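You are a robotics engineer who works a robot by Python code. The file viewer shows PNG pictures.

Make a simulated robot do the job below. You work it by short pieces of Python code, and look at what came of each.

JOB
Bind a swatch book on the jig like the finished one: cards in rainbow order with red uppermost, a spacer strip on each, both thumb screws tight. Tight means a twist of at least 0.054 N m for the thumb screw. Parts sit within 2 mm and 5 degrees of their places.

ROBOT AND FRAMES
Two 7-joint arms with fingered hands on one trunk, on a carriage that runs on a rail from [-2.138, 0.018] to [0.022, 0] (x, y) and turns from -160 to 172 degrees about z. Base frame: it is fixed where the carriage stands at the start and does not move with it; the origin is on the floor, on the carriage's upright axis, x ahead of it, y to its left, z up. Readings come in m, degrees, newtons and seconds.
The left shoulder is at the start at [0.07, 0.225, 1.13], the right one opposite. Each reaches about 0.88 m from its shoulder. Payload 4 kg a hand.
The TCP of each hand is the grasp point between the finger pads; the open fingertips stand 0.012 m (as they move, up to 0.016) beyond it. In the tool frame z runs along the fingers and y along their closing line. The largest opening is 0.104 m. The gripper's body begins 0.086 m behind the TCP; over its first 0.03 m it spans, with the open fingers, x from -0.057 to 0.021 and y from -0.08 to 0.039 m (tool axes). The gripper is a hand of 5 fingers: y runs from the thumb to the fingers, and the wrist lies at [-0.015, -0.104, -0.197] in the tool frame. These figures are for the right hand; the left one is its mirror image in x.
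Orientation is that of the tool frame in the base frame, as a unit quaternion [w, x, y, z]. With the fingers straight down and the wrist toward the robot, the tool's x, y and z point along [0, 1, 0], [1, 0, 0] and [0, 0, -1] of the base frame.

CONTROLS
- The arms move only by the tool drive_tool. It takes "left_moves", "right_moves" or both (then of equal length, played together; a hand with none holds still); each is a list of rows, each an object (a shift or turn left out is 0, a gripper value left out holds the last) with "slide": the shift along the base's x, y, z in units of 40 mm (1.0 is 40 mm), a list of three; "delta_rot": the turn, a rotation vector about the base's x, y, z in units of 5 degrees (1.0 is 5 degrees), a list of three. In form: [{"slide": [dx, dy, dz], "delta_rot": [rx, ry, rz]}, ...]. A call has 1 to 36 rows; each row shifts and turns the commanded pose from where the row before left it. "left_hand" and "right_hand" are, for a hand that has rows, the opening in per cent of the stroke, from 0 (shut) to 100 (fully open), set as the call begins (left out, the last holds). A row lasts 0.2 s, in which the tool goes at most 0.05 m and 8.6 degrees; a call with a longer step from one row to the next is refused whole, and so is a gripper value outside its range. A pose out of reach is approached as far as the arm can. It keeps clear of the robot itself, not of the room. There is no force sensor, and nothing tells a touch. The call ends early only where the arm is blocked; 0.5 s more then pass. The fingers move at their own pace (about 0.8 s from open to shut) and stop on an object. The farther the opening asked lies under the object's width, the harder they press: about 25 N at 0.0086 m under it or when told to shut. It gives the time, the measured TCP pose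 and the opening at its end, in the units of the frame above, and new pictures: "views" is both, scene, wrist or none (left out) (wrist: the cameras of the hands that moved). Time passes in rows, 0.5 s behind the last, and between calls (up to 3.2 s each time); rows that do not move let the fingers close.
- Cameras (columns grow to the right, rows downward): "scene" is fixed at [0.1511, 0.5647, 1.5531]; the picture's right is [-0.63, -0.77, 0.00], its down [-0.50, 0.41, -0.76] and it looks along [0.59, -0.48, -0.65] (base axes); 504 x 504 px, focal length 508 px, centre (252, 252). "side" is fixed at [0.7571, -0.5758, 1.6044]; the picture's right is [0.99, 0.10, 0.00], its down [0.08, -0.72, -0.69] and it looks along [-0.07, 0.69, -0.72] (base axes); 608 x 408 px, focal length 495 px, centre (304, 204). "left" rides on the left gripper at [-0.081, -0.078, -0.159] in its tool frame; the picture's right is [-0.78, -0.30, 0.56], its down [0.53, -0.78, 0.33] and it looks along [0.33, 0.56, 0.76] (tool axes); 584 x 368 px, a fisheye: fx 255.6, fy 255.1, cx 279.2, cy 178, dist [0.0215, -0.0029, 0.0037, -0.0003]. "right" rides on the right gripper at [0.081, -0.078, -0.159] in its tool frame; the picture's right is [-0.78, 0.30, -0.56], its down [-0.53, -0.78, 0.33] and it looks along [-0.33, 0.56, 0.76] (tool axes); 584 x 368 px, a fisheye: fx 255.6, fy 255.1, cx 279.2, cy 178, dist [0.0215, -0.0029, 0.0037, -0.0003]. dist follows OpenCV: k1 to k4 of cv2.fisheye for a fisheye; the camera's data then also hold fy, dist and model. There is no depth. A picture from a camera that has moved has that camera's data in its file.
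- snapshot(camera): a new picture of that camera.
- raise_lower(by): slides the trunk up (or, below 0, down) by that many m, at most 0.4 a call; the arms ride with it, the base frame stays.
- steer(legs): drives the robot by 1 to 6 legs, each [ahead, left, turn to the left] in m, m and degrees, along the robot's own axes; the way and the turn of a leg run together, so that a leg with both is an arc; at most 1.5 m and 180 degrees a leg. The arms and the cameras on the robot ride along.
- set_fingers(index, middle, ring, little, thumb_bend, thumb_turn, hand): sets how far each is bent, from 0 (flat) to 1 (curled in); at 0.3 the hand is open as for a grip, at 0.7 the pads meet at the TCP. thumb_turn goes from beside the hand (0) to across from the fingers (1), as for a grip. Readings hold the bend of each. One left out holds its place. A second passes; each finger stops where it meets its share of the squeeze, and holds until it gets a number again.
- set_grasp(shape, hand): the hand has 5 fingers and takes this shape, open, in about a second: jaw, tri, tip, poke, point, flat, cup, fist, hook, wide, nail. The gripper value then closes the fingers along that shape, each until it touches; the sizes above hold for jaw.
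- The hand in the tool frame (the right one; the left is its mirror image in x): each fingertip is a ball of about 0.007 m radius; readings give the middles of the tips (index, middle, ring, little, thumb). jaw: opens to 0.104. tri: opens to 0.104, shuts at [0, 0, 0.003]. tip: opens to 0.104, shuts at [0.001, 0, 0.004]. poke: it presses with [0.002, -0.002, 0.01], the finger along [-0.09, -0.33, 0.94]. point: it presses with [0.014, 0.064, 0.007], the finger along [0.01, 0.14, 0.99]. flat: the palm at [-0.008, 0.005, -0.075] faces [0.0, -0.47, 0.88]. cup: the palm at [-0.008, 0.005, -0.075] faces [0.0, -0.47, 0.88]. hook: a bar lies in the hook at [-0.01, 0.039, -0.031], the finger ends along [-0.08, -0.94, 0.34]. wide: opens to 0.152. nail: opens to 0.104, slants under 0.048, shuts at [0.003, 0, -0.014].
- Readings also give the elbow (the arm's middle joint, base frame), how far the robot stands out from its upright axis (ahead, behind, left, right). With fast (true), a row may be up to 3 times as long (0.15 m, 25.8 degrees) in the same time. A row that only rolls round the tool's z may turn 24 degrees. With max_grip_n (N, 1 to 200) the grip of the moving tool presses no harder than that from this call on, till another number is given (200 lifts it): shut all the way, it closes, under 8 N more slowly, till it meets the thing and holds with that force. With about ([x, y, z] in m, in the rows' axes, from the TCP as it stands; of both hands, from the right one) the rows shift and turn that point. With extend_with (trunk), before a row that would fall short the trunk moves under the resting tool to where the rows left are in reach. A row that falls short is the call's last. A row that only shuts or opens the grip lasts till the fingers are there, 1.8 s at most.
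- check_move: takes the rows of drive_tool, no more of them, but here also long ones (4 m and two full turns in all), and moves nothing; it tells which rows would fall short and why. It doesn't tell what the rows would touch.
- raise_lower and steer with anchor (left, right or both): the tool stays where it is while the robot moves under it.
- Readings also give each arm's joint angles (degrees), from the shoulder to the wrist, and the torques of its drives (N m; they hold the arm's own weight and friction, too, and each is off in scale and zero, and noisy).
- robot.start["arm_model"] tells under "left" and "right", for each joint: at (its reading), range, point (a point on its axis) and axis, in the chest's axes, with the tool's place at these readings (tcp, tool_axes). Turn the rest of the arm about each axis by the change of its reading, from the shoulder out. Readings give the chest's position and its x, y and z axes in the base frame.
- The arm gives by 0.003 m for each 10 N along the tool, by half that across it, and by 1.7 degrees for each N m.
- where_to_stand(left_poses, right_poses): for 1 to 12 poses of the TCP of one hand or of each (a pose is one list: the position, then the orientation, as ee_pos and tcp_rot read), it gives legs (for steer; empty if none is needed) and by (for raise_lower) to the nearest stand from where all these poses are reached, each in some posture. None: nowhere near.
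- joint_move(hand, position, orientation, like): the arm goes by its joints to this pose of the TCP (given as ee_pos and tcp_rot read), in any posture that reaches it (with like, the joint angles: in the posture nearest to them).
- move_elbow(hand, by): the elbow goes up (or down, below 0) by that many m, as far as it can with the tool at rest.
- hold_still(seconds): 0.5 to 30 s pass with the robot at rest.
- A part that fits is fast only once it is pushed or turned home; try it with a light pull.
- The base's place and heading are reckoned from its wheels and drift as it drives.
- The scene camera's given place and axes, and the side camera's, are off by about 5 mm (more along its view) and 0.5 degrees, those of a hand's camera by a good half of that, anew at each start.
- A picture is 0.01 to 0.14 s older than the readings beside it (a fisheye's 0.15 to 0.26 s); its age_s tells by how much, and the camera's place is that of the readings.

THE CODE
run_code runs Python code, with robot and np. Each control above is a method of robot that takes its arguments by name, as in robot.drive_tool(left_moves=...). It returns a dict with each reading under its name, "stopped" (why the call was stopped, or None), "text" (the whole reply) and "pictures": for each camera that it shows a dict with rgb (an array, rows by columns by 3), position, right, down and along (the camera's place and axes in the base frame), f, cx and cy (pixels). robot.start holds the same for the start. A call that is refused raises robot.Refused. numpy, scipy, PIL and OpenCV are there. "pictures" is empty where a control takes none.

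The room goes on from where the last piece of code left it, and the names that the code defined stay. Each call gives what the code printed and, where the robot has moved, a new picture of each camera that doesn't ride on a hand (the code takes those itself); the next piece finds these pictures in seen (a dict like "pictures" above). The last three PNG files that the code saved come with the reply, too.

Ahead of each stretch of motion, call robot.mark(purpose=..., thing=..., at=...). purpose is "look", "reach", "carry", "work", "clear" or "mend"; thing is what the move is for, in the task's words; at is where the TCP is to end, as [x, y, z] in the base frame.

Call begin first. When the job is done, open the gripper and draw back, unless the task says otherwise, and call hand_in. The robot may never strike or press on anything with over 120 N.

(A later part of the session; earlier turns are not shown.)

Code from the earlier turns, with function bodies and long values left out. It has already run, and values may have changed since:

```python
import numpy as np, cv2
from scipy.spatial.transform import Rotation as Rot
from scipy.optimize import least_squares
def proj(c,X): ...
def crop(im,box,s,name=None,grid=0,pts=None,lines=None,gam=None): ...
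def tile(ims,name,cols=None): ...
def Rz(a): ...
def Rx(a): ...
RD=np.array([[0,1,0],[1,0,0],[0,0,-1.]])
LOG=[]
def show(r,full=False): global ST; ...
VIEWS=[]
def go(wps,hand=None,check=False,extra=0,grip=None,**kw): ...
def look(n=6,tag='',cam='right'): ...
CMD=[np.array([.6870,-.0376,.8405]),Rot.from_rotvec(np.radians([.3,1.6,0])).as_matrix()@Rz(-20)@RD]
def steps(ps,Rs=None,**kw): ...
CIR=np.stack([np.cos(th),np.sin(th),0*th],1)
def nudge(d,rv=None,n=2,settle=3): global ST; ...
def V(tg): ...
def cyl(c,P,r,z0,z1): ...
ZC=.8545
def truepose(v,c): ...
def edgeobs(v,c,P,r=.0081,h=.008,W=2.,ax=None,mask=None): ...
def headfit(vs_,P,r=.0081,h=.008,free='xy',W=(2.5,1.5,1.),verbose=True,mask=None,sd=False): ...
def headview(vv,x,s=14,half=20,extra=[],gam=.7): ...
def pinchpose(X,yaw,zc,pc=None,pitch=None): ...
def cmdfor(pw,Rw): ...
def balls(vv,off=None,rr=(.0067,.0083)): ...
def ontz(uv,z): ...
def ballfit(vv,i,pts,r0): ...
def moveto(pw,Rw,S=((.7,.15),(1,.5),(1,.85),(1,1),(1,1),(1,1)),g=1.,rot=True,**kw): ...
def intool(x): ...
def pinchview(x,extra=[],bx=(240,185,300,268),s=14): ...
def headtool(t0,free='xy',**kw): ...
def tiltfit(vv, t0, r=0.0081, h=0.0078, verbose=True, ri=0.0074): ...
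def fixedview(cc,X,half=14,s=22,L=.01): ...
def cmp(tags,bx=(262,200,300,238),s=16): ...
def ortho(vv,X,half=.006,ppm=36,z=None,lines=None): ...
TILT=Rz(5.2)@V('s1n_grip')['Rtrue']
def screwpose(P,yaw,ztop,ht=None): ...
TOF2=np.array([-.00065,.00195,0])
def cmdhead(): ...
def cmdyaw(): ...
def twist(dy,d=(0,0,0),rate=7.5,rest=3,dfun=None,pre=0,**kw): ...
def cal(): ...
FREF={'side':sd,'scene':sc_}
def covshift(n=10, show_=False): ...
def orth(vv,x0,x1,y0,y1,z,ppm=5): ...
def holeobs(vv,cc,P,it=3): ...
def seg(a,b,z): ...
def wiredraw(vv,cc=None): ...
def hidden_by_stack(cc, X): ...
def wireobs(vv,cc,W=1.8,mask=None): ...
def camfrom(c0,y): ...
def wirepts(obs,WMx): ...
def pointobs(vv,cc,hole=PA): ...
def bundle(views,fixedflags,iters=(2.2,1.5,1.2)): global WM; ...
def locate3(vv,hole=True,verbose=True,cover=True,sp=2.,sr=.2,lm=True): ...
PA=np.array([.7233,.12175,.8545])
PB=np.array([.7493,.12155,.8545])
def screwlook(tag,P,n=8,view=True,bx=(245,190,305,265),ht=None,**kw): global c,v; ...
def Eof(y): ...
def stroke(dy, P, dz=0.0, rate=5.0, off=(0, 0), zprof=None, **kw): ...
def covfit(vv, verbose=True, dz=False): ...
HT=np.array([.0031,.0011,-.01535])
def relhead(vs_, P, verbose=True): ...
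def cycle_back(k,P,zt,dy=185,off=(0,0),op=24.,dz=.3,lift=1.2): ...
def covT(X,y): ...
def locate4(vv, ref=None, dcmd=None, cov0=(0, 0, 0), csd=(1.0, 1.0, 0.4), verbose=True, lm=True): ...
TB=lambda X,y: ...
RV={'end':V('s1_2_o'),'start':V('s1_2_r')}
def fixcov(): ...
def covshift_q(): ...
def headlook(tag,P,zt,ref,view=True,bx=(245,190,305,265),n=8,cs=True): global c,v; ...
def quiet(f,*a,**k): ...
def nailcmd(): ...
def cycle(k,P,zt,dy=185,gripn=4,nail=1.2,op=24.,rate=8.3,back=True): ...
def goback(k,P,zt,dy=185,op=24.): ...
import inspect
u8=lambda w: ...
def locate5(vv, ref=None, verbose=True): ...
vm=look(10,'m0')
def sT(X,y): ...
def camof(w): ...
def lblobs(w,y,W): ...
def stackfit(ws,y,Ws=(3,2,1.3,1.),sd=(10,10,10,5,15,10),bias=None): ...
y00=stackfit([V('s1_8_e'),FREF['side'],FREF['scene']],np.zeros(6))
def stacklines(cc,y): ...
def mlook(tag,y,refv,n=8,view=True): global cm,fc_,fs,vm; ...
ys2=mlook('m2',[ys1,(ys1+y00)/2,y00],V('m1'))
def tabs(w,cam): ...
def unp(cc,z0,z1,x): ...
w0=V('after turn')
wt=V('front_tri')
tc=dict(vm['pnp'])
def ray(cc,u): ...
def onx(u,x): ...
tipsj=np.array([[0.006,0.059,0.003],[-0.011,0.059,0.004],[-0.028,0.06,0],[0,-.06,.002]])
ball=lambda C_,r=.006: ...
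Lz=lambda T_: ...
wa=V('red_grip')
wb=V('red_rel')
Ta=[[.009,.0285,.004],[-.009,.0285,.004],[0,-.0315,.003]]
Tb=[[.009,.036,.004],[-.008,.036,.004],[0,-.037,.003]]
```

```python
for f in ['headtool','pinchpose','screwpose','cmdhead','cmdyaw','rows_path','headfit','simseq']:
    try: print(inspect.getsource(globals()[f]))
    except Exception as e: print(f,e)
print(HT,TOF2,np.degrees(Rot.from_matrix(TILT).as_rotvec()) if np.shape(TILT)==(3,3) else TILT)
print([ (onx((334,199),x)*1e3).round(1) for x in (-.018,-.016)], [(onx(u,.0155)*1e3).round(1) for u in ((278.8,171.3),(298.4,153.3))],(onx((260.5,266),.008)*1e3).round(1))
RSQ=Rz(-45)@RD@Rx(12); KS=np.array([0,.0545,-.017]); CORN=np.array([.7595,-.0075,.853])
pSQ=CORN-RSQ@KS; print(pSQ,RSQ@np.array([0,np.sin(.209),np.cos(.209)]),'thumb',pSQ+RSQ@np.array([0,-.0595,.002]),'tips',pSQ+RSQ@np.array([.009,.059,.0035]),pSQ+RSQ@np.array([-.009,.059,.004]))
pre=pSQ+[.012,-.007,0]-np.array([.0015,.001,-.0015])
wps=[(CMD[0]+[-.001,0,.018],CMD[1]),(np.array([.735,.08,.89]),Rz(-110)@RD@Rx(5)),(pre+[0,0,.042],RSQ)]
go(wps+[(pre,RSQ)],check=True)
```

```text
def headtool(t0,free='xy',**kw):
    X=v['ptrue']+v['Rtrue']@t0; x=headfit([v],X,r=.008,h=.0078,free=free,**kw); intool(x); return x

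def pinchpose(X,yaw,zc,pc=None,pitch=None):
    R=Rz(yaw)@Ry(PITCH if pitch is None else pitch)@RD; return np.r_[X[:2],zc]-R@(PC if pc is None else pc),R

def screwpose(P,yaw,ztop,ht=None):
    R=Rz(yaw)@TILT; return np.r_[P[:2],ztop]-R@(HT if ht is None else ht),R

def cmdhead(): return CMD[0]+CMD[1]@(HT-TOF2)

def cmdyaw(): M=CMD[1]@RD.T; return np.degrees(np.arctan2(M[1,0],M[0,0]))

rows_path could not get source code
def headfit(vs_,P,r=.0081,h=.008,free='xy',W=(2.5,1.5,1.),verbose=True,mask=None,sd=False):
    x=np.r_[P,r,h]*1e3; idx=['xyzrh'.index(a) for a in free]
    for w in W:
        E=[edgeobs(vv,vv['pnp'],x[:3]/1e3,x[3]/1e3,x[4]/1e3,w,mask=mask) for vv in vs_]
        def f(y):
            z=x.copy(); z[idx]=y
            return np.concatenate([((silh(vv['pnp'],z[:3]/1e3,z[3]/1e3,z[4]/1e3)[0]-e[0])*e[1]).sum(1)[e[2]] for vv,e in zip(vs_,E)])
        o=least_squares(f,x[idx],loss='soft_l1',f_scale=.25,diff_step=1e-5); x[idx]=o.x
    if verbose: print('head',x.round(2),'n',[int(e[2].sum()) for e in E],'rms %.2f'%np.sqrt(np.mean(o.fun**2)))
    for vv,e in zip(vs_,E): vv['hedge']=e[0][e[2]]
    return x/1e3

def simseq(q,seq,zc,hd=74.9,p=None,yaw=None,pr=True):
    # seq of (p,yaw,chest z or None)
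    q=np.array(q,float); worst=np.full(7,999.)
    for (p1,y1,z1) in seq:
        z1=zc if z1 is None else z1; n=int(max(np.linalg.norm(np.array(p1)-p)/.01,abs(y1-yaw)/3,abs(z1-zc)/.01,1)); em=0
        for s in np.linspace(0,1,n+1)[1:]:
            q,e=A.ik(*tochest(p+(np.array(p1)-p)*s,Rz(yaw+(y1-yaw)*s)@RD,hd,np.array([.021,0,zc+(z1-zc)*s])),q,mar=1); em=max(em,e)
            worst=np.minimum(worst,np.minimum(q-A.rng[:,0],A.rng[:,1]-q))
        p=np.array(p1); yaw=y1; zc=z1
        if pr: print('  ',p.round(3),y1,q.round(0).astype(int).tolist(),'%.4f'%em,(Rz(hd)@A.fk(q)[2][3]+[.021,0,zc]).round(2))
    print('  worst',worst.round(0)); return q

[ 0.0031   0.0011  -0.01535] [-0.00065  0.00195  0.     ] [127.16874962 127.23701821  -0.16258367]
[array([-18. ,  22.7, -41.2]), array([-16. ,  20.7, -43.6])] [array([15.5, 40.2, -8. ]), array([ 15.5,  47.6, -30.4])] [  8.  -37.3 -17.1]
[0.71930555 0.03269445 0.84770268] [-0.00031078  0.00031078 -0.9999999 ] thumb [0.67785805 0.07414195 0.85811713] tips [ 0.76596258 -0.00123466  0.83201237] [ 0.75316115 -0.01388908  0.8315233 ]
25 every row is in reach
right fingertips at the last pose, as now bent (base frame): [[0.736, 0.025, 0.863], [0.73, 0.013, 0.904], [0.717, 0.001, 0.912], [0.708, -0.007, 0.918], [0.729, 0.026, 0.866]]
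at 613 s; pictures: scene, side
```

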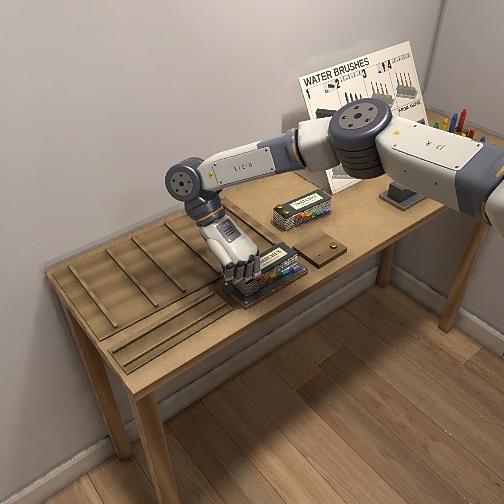

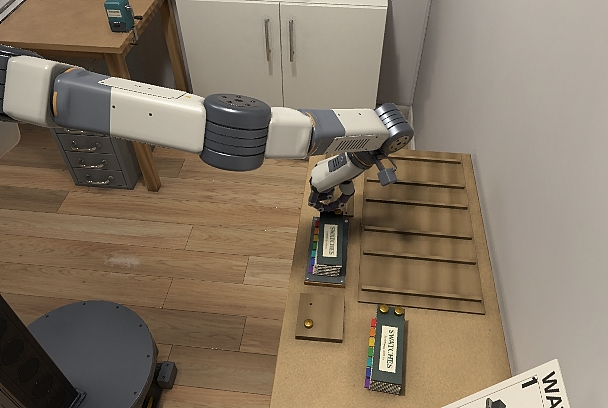

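```python
robot.mark(purpose='mend',thing='fanned cards and cover (square the stack)',at=[float(a) for a in pSQ])
go(wps,extra=1,grip=30)
r=robot.set_grasp(shape='tri',hand='right'); show(r)
vm=look(8,'sq_hover'); vm['cmd']=(CMD[0].copy(),CMD[1].copy()); cm=locate5(vm); print(vm['res']); print('true-cmd',((vm['ptrue']-CMD[0])*1e3).round(1),np.degrees(Rot.from_matrix(vm['Rtrue']@CMD[1].T).as_rotvec()).round(2))
fs=look(10,'sq_side','side'); fc_=look(10,'sq_scene','scene'); y1=stackfit([vm,fs,fc_],ys2); print((y1-y00).round(2))
tile([crop(u8(vm),(120,60,400,340),4,grid=20,gam=.7,lines=stacklines(cm,y1)+wiredraw(vm)[:19]),crop(u8(fc_),(212,230,318,315),8,grid=10,gam=.7)],'a.png')
```

```text
t 617.9 stopped None tcp [0.7286, 0.0258, 0.8899] rotv [  4.67  11.   -44.66] w 0.0003 nail
  q [50.7, 115.1, -86.1, 105.3, -108.1, 65.6, -58.8] elbow [0.5362, -0.1702, 1.2863] chest [0.021, -0.0008, 1.2053] base [0.0221, -0.0005, 74.9]
  bend [0.77, 0.97, 0.99, 1.0, 0.98, 1.0] tips [[0.0049, 0.0023, -0.014], [-0.009, -0.0042, -0.0526], [-0.0252, -0.0069, -0.0608], [-0.0365, -0.0082, -0.0659], [0.0013, -0.0037, -0.015]]
  tq [-2.01, 7.66, 8.14, 0.5, -0.5, 0.39, 0.05]
  rows 25 err mm [-1.2  1.1 -1.3] deg [-0.17 -0.33  0.17]
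t 618.9 stopped None tcp [0.7286, 0.0257, 0.8899] rotv [  4.67  11.   -44.66] w 0.0954 tri
  q [50.7, 115.1, -86.1, 105.3, -108.0, 65.6, -58.7] elbow [0.5362, -0.1702, 1.2863] chest [0.021, -0.0009, 1.2053] base [0.0221, -0.0005, 74.9]
  bend [0.34, 0.32, 0.96, 0.97, 0.35, 0.98] tips [[0.0081, 0.0516, 0.0051], [-0.0089, 0.0562, 0.0038], [-0.0241, -0.0057, -0.0573], [-0.0357, -0.0073, -0.0639], [0.0014, -0.0565, 0.0021]]
  tq [-1.36, 7.52, 7.95, 1.01, -0.72, 0.42, 0.01]
sq_hover true [0.7304 0.0276 0.8899] sd [0.73 0.72 0.35] cover [0. 0. 0.] edges 180 pts 3
{'r3L': -0.04, 'r5R': 0.23, 'jF': -0.1, 's2N': 0.14, 'r4L': 0.17, 'r3R': 0.04, 'r6L': 0.14, 'r6R': 0.04, 's1F': 0.18, 'jH': 0.09}
true-cmd [ 0.6  2.9 -1.3] [ 0.17 -0.28  0.2 ]
stack [ 1.44 -1.28 -0.75 -0.07 -0.5   2.8 ] sd [0.73 0.35 0.57 0.42 1.01 0.17] [36, 23, 35] rms 0.63
[ 1.06 -0.76  0.03  0.12 -0.59  2.75]
at 622 s; pictures: scene, side
```

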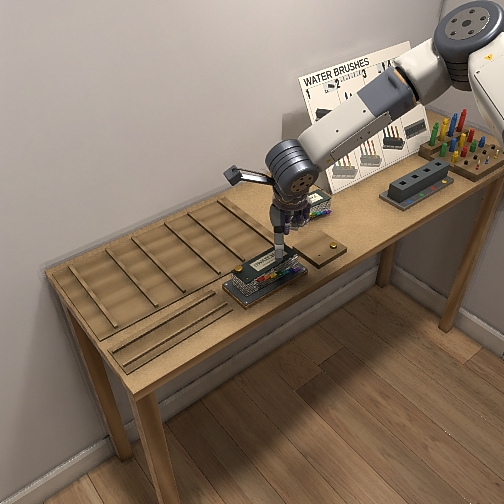

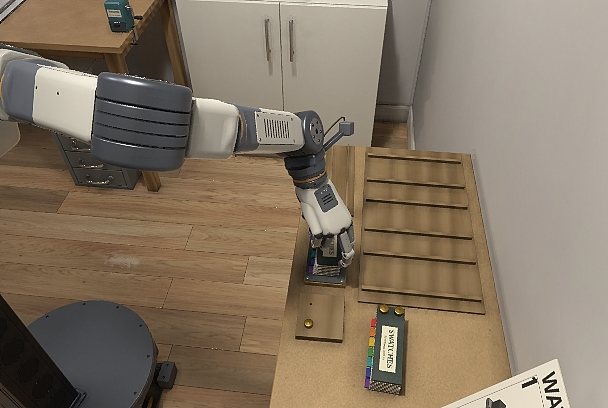

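```python
Etc=vm['ptrue']-CMD[0]
tgt=pSQ+[.011,-.006,0]-Etc
go([(tgt,RSQ)],extra=2,vmax=.012)
def sqlook(tag,y,refv,bx=(200,110,340,250)):
    global vm,cm,fs,fc_
    vm=look(8,tag); vm['cmd']=(CMD[0].copy(),CMD[1].copy()); cm=locate5(vm,ref=refv); print('true-cmd',((vm['ptrue']-CMD[0])*1e3).round(1),'notch-corner',((vm['ptrue']+vm['Rtrue']@KS-CORN)*1e3).round(1))
    fs=look(10,tag+'_side','side'); fc_=look(10,tag+'_scene','scene'); y1=stackfit([vm,fs,fc_],y,sd=(3,3,.5,.4,.5,3)); print('rel',(y1-y00).round(2),'corner',((sT(CORN,y1)-sT(CORN,y00))*1e3).round(1))
    tile([crop(u8(vm),bx,7,grid=10,gam=.7),crop(u8(vm),bx,7,grid=10,gam=.7,lines=stacklines(cm,y00)[:3])],'a.png')
    tile([crop(u8(fs),(300,225,360,285),14,grid=5,gam=.7),crop(u8(fc_),(250,225,310,285),14,grid=5,gam=.7)],'b.png'); return y1
y2=sqlook('sq_pre',y1,V('sq_hover'))
```

```text
t 625.5 stopped None tcp [0.7303, 0.0226, 0.8497] rotv [  4.67  11.   -44.66] w 0.0954 tri
  q [50.4, 111.1, -91.6, 102.8, -111.1, 60.8, -55.1] elbow [0.5488, -0.1524, 1.2757] chest [0.0209, -0.0009, 1.2052] base [0.0221, -0.0005, 74.9]
  bend [0.31, 0.3, 0.95, 0.96, 0.35, 0.97] tips [[0.0084, 0.0588, 0.003], [-0.0091, 0.0594, 0.0048], [-0.0256, -0.0069, -0.0555], [-0.0363, -0.0099, -0.0623], [-0.0004, -0.0597, 0.0027]]
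  tq [-1.56, 7.27, 7.08, 0.15, -0.55, 0.41, -0.02]
  rows 8 err mm [ 0.6 -1.2  0.7] deg [-0.17 -0.33  0.17]
sq_pre true [0.7304 0.0252 0.8485] sd [0.4  0.4  0.23] cover [0. 0. 0.] edges 191 pts 3
true-cmd [ 0.6  1.5 -0.5] notch-corner [11.2 -7.3  0.9]
stack [ 1.77 -1.27 -0.7  -0.01 -0.48  2.52] sd [0.36 0.24 0.32 0.26 0.45 0.17] [29, 11, 32] rms 0.62
rel [ 1.39 -0.75  0.09  0.18 -0.56  2.47] corner [ 6.5  0.2 -0.1]
at 628 s; pictures: scene, side, a.png, b.png
```

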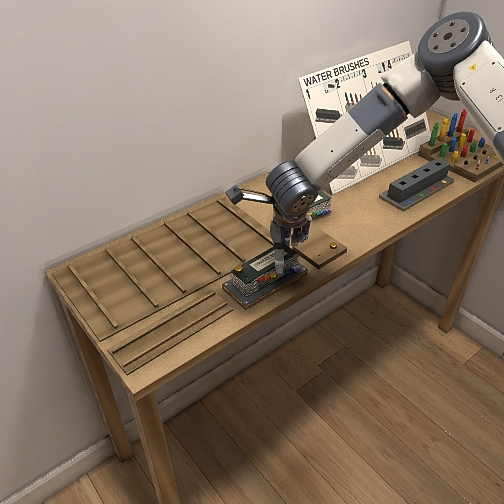

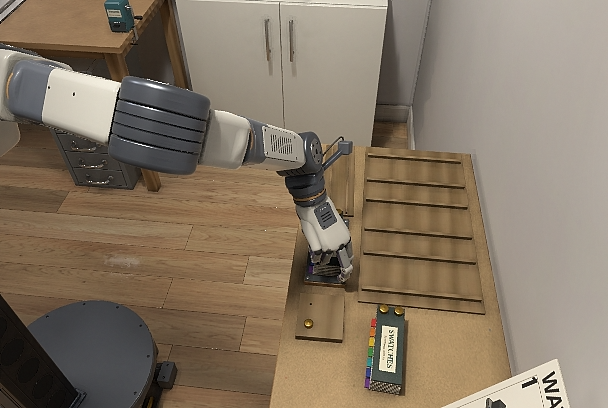

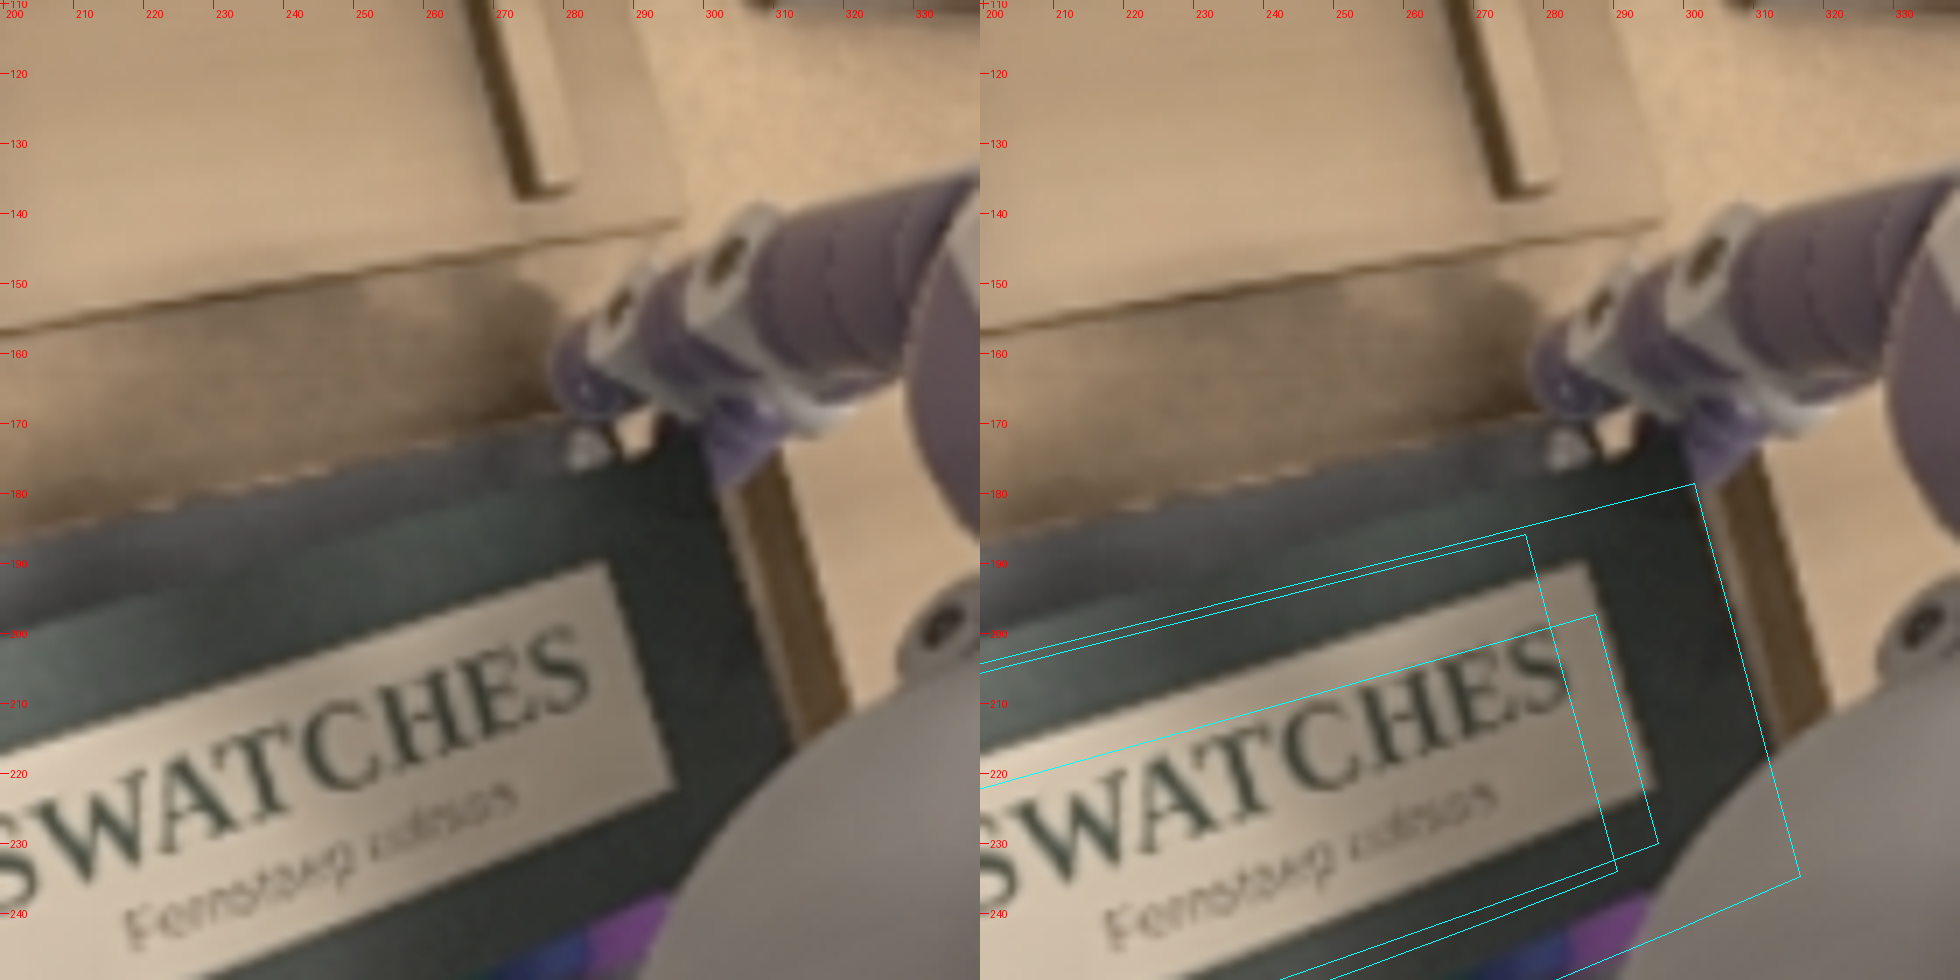

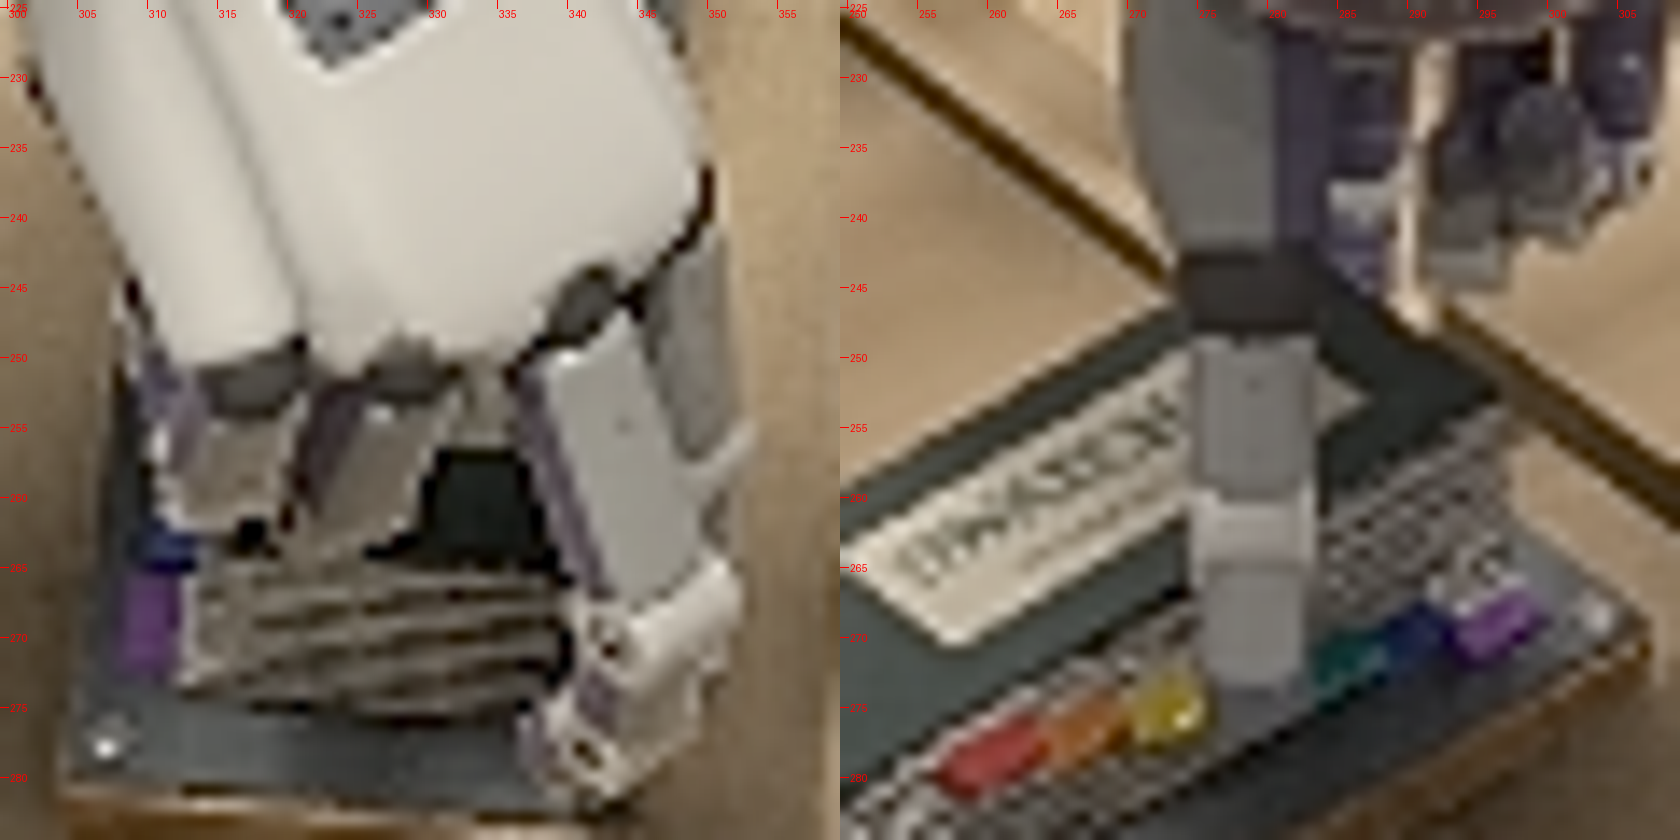

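```python
d=np.array([-.0092,.0052,0]); p=CMD[0].copy(); quiet(steps,[p+d*s for s in (.15,.35,.55,.72,.86,.96,1,1,1)])
y3=sqlook('sq_1',(y2+y00)/2,V('sq_pre'))
```

```text
sq_1 true [0.7208 0.0301 0.8476] sd [0.41 0.35 0.25] cover [0. 0. 0.] edges 193 pts 2
true-cmd [ 0.3  1.1 -1.5] notch-corner [ 1.7 -2.5 -0.2]
stack [ 1.19 -0.92 -0.66 -0.14 -0.26  0.09] sd [0.37 0.25 0.32 0.28 0.46 0.18] [28, 6, 30] rms 0.43
rel [ 0.81 -0.4   0.13  0.05 -0.34  0.04] corner [ 0.7 -0.4  0.2]
at 636 s; pictures: scene, side, a.png, b.png
```

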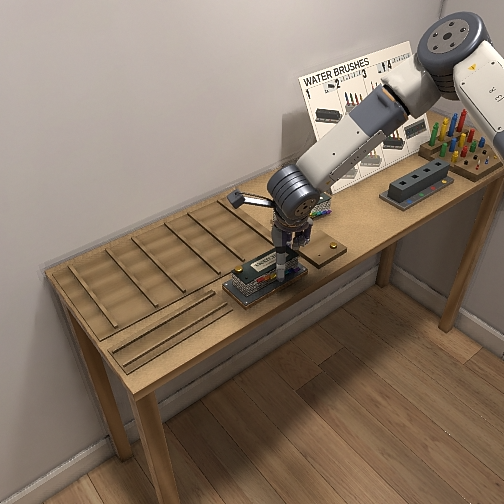

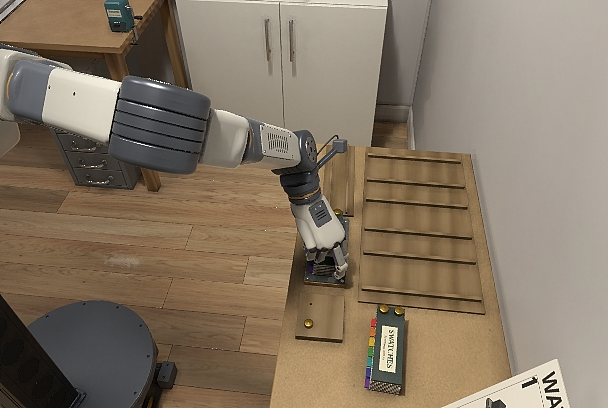

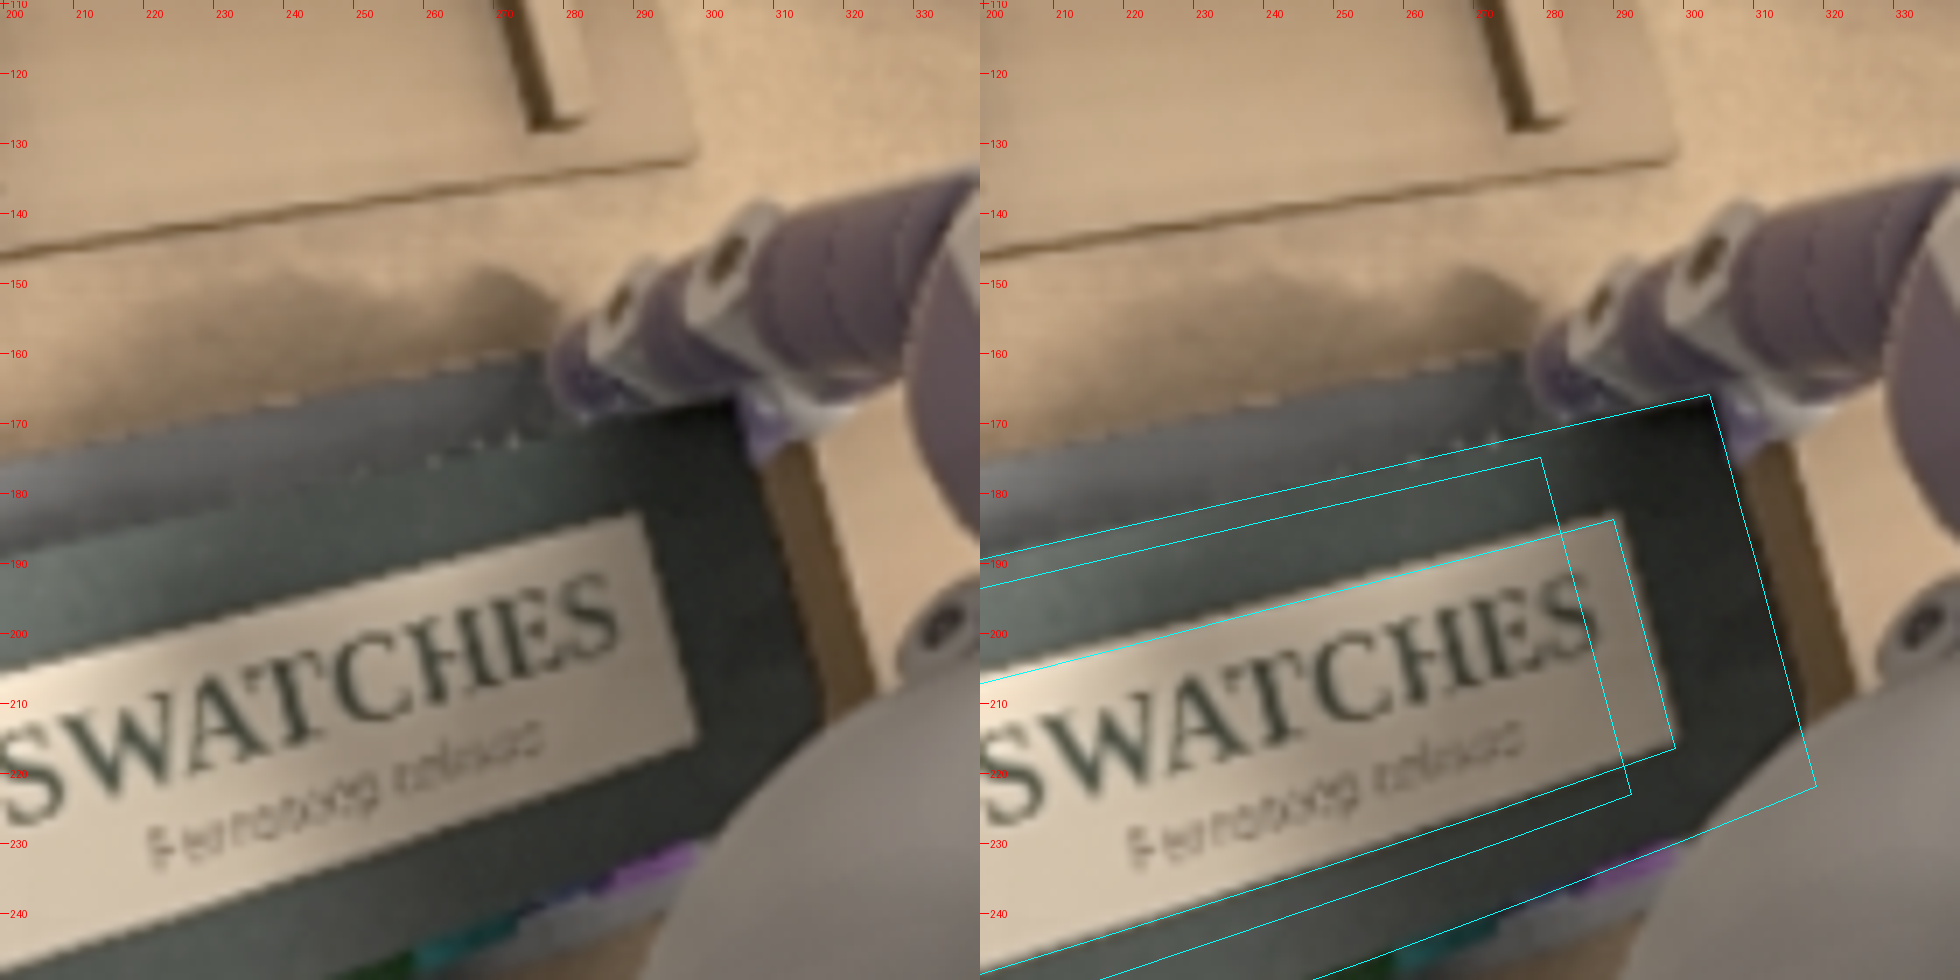

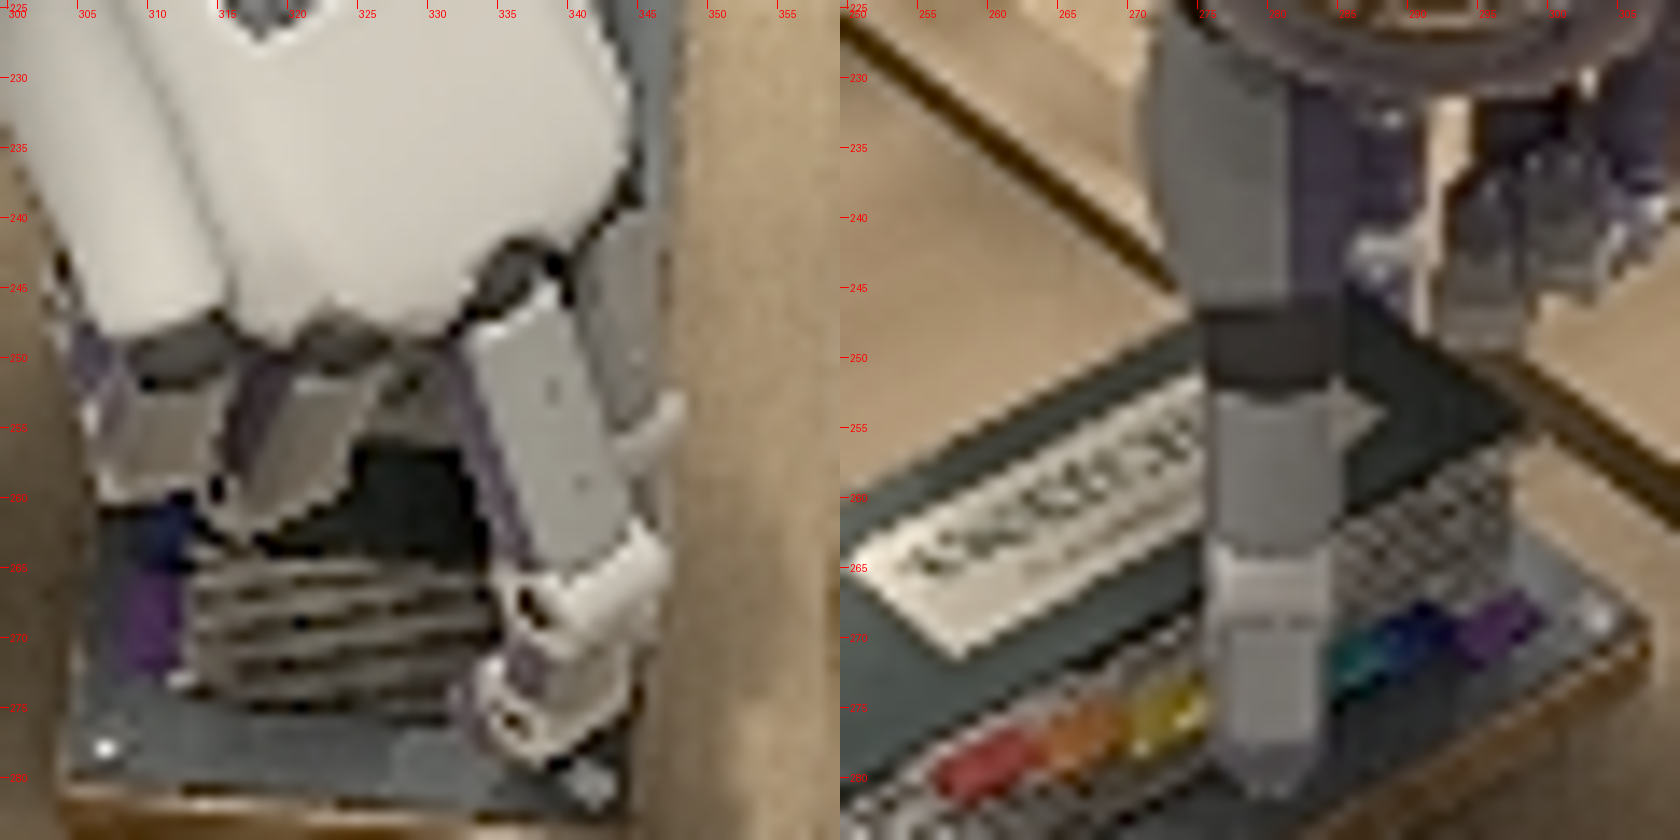

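```python
d=np.array([-.0012,.0017,0]); p=CMD[0].copy(); quiet(steps,[p+d*s for s in (.4,.8,1,1,1)])
y4=sqlook('sq_2',y3,V('sq_1'))
for cam,w in (('side',fs),('scene',fc_)):
    a,b=tabs(FREF[cam],cam),tabs(w,cam)
    for k in b: print(cam,k,b[k],a.get(k),(b[k][0]-a[k][0]).round(1) if k in a else '')
```

```text
sq_2 true [0.7194 0.0317 0.8474] sd [0.4  0.37 0.25] cover [0. 0. 0.] edges 202 pts 2
true-cmd [ 0.   1.  -1.6] notch-corner [ 0.2 -1.  -0.3]
stack [ 1.09 -0.88 -0.7  -0.14 -0.31 -0.57] sd [0.37 0.25 0.32 0.27 0.46 0.19] [27, 6, 30] rms 0.42
rel [ 0.71 -0.36  0.08  0.05 -0.39 -0.62] corner [-1.  -0.6  0.1]
side blue (array([706.6,  12.5]), 10) None 
side purple (array([706.7,  -0.2]), 19) None 
scene red (array([706.7, 100.4]), 24) (array([706.1, 100.2]), 26) [0.6 0.2]
scene orange (array([704.5,  83. ]), 31) (array([705.1,  83. ]), 28) [-0.6  0. ]
scene yellow (array([707. ,  65.6]), 18) (array([704.3,  67.3]), 23) [ 2.7 -1.7]
scene teal (array([704.5,  31.8]), 14) (array([704.6,  34.4]), 23) [-0.1 -2.6]
scene blue (array([706.5,  17.4]), 15) (array([706.4,  17.1]), 15) [0.1 0.3]
scene purple (array([705.2,   0.7]), 15) (array([705.5,   0.1]), 16) [-0.3  0.6]
at 643 s; pictures: scene, side, a.png, b.png
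```

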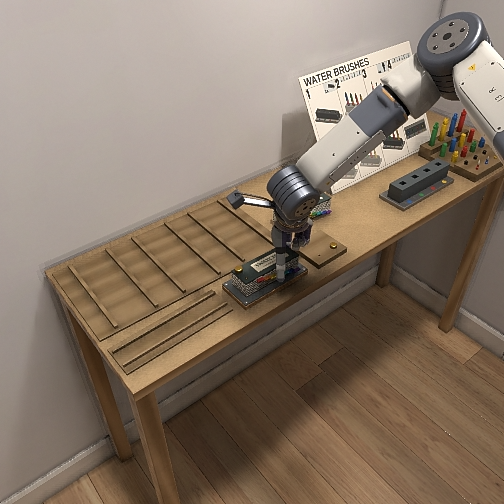

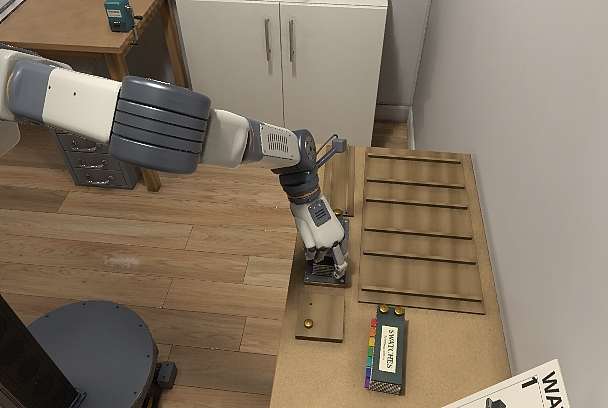

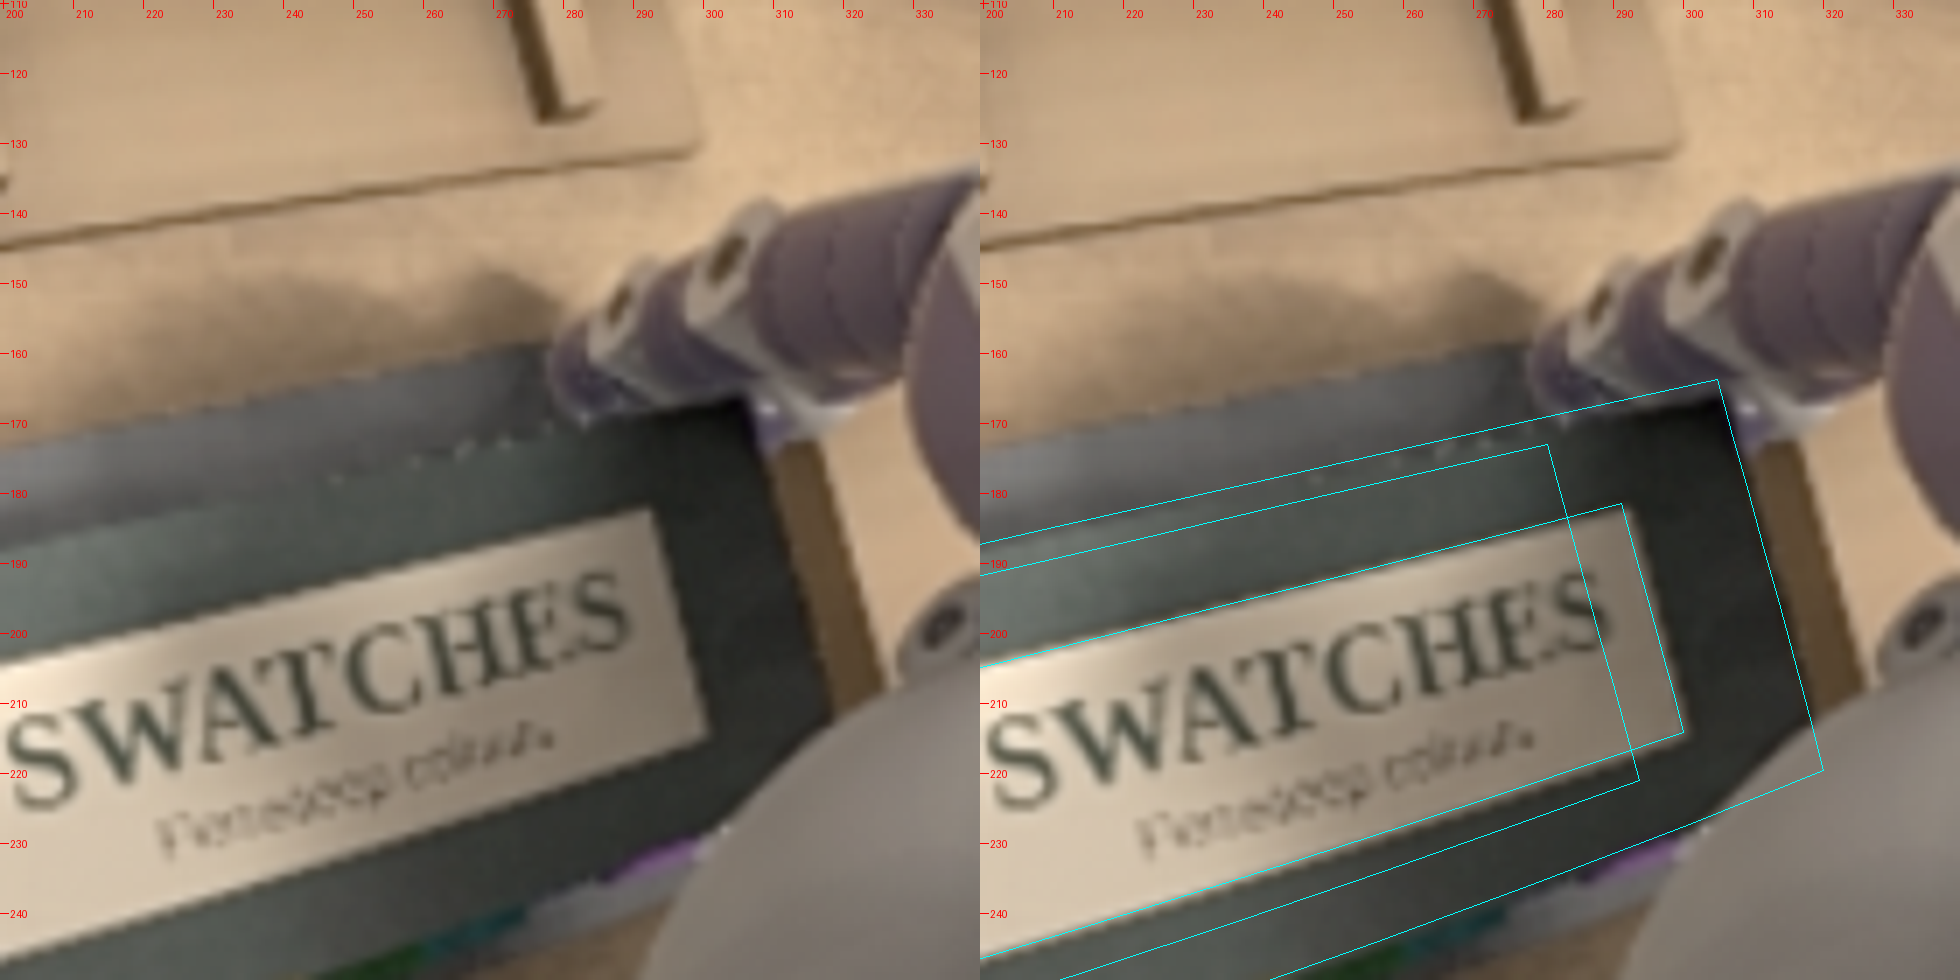

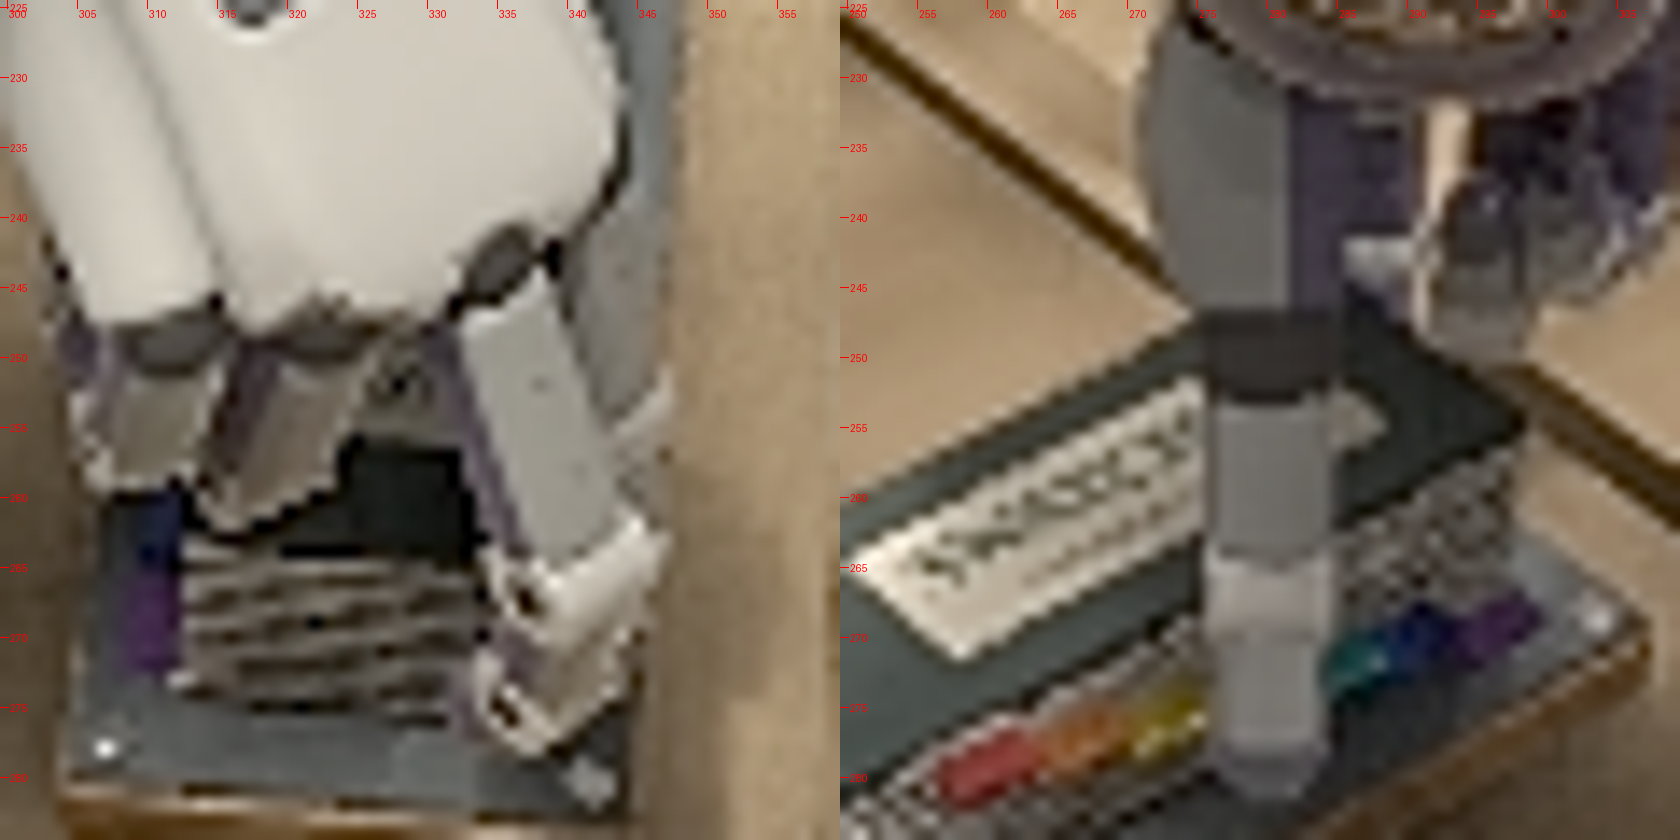

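```python
HTN=HT.copy(); R15=V('s1_8_r')['cmd'][1].copy(); 
HT3=np.array([0,.0015,.0035]); HT=HT3.copy()
def cmdpose(P,yaw,ztop):
    # commanded pose that puts the point HT of the tool on the post's axis at height ztop
    R=Rz(yaw-15.1)@R15; E=Eof(yaw); return np.r_[P[:2],ztop]-E-R@(HT-TOF2),R
print(Eof(15),Eof(-90),np.degrees(np.arctan2(*(R15@RD.T)[[1,0],0])))
ph,Rh=cmdpose(PB,15.1,ZC+.0082+.014); print(ph)
robot.mark(purpose='clear',thing='squared stack',at=[float(a) for a in CMD[0]+[.006,-.003,.044]])
go([(CMD[0]+[.005,-.004,.004],RSQ),(CMD[0]+[.007,-.002,.044],RSQ)])
robot.mark(purpose='reach',thing='first thumb screw',at=[float(a) for a in ph])
go([(np.array([.74,.08,.897]),Rz(-12)@RD@Rx(4)),(ph,Rh)],hand=22,grip=30,extra=5,vmax=.02)
v=look(10,'t1_hover'); v['cmd']=(CMD[0].copy(),CMD[1].copy()); fc=fixcov(); print(fc)
c=locate4(v,ref=RV['start'],cov0=np.array([.6,-.4,-.5]),csd=(.6,.6,.4)); print('E',((v['ptrue']+v['Rtrue']@HT-cmdhead())*1e3).round(1))
x=headfit([v],PB+[.0005,-.0005,.0082],r=.008,h=.0078,free='xy')
T3_=np.array(ST['right_fingertips'])[[0,1,4]]; print(T3_)
tile([crop(u8(v),(225,185,315,265),11,grid=5,gam=.65),crop(u8(v),(225,185,315,265),11,grid=5,gam=.65,lines=cyl(c,x,.008,x[2]-.0078,x[2])+[proj(c,P_+CIR*.0025) for P_ in (PA,PB)]+sum([ball(t) for t in T3_],[]))],'a.png')
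```

```text
[0.0014 0.0005 0.    ] [0.00092222 0.00059444 0.        ] 15.117872683491468
[0.74849419 0.12054509 0.88020243]
t 644.2 stopped None tcp [0.7254, 0.0281, 0.8919] rotv [  4.75  10.91 -44.81] w 0.0954 tri
  q [52.5, 115.1, -86.9, 106.2, -108.8, 66.8, -58.3] elbow [0.5381, -0.1723, 1.284] chest [0.0207, 0.0002, 1.2066] base [0.0221, -0.0005, 74.9]
  bend [0.31, 0.3, 0.95, 0.96, 0.35, 0.97] tips [[0.0084, 0.0588, 0.003], [-0.0091, 0.0594, 0.0048], [-0.0256, -0.0069, -0.0555], [-0.0363, -0.0099, -0.0623], [-0.0004, -0.0597, 0.0027]]
  tq [-2.27, 7.33, 8.38, 1.18, -0.64, 0.37, 0.0]
  rows 4 err mm [-0.9 -0.6 -1.1] deg [-0.14 -0.43  0.01]
t 647.9 stopped None tcp [0.7473, 0.1203, 0.8802] rotv [-0.08 -0.08 14.95] w 0.0232 tri
  q [46.8, 111.5, -85.6, 108.3, -136.5, 40.1, -87.5] elbow [0.5484, -0.149, 1.276] chest [0.0207, 0.0002, 1.2021] base [0.0221, -0.0005, 74.9]
  bend [0.61, 0.61, 0.95, 0.96, 0.61, 1.0] tips [[0.0088, 0.0178, 0.0038], [-0.0094, 0.0184, 0.0041], [-0.0256, -0.0069, -0.0555], [-0.0362, -0.0086, -0.0623], [0.0002, -0.0187, 0.0025]]
  tq [-0.47, 7.9, 8.04, 0.78, -0.6, 0.21, -0.02]
  rows 18 err mm [-1.2 -0.2 -0. ] deg [ 0.02  0.07 -0.16]
[-0.13  -0.155  0.   ]
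t1_hover true [0.7477 0.1209 0.8782] sd [0.21 0.3  0.22] cover [ 0.77 -0.21 -0.69] edges 126 pts 15
E [ 1.3  0.2 -2. ]
head [749.86 121.04 862.7    8.     7.8 ] n [54] rms 0.33
[[ 0.0088  0.0178  0.0038]
 [-0.0094  0.0184  0.0041]
 [ 0.0002 -0.0187  0.0025]]
at 648 s; pictures: scene, side, a.png
```

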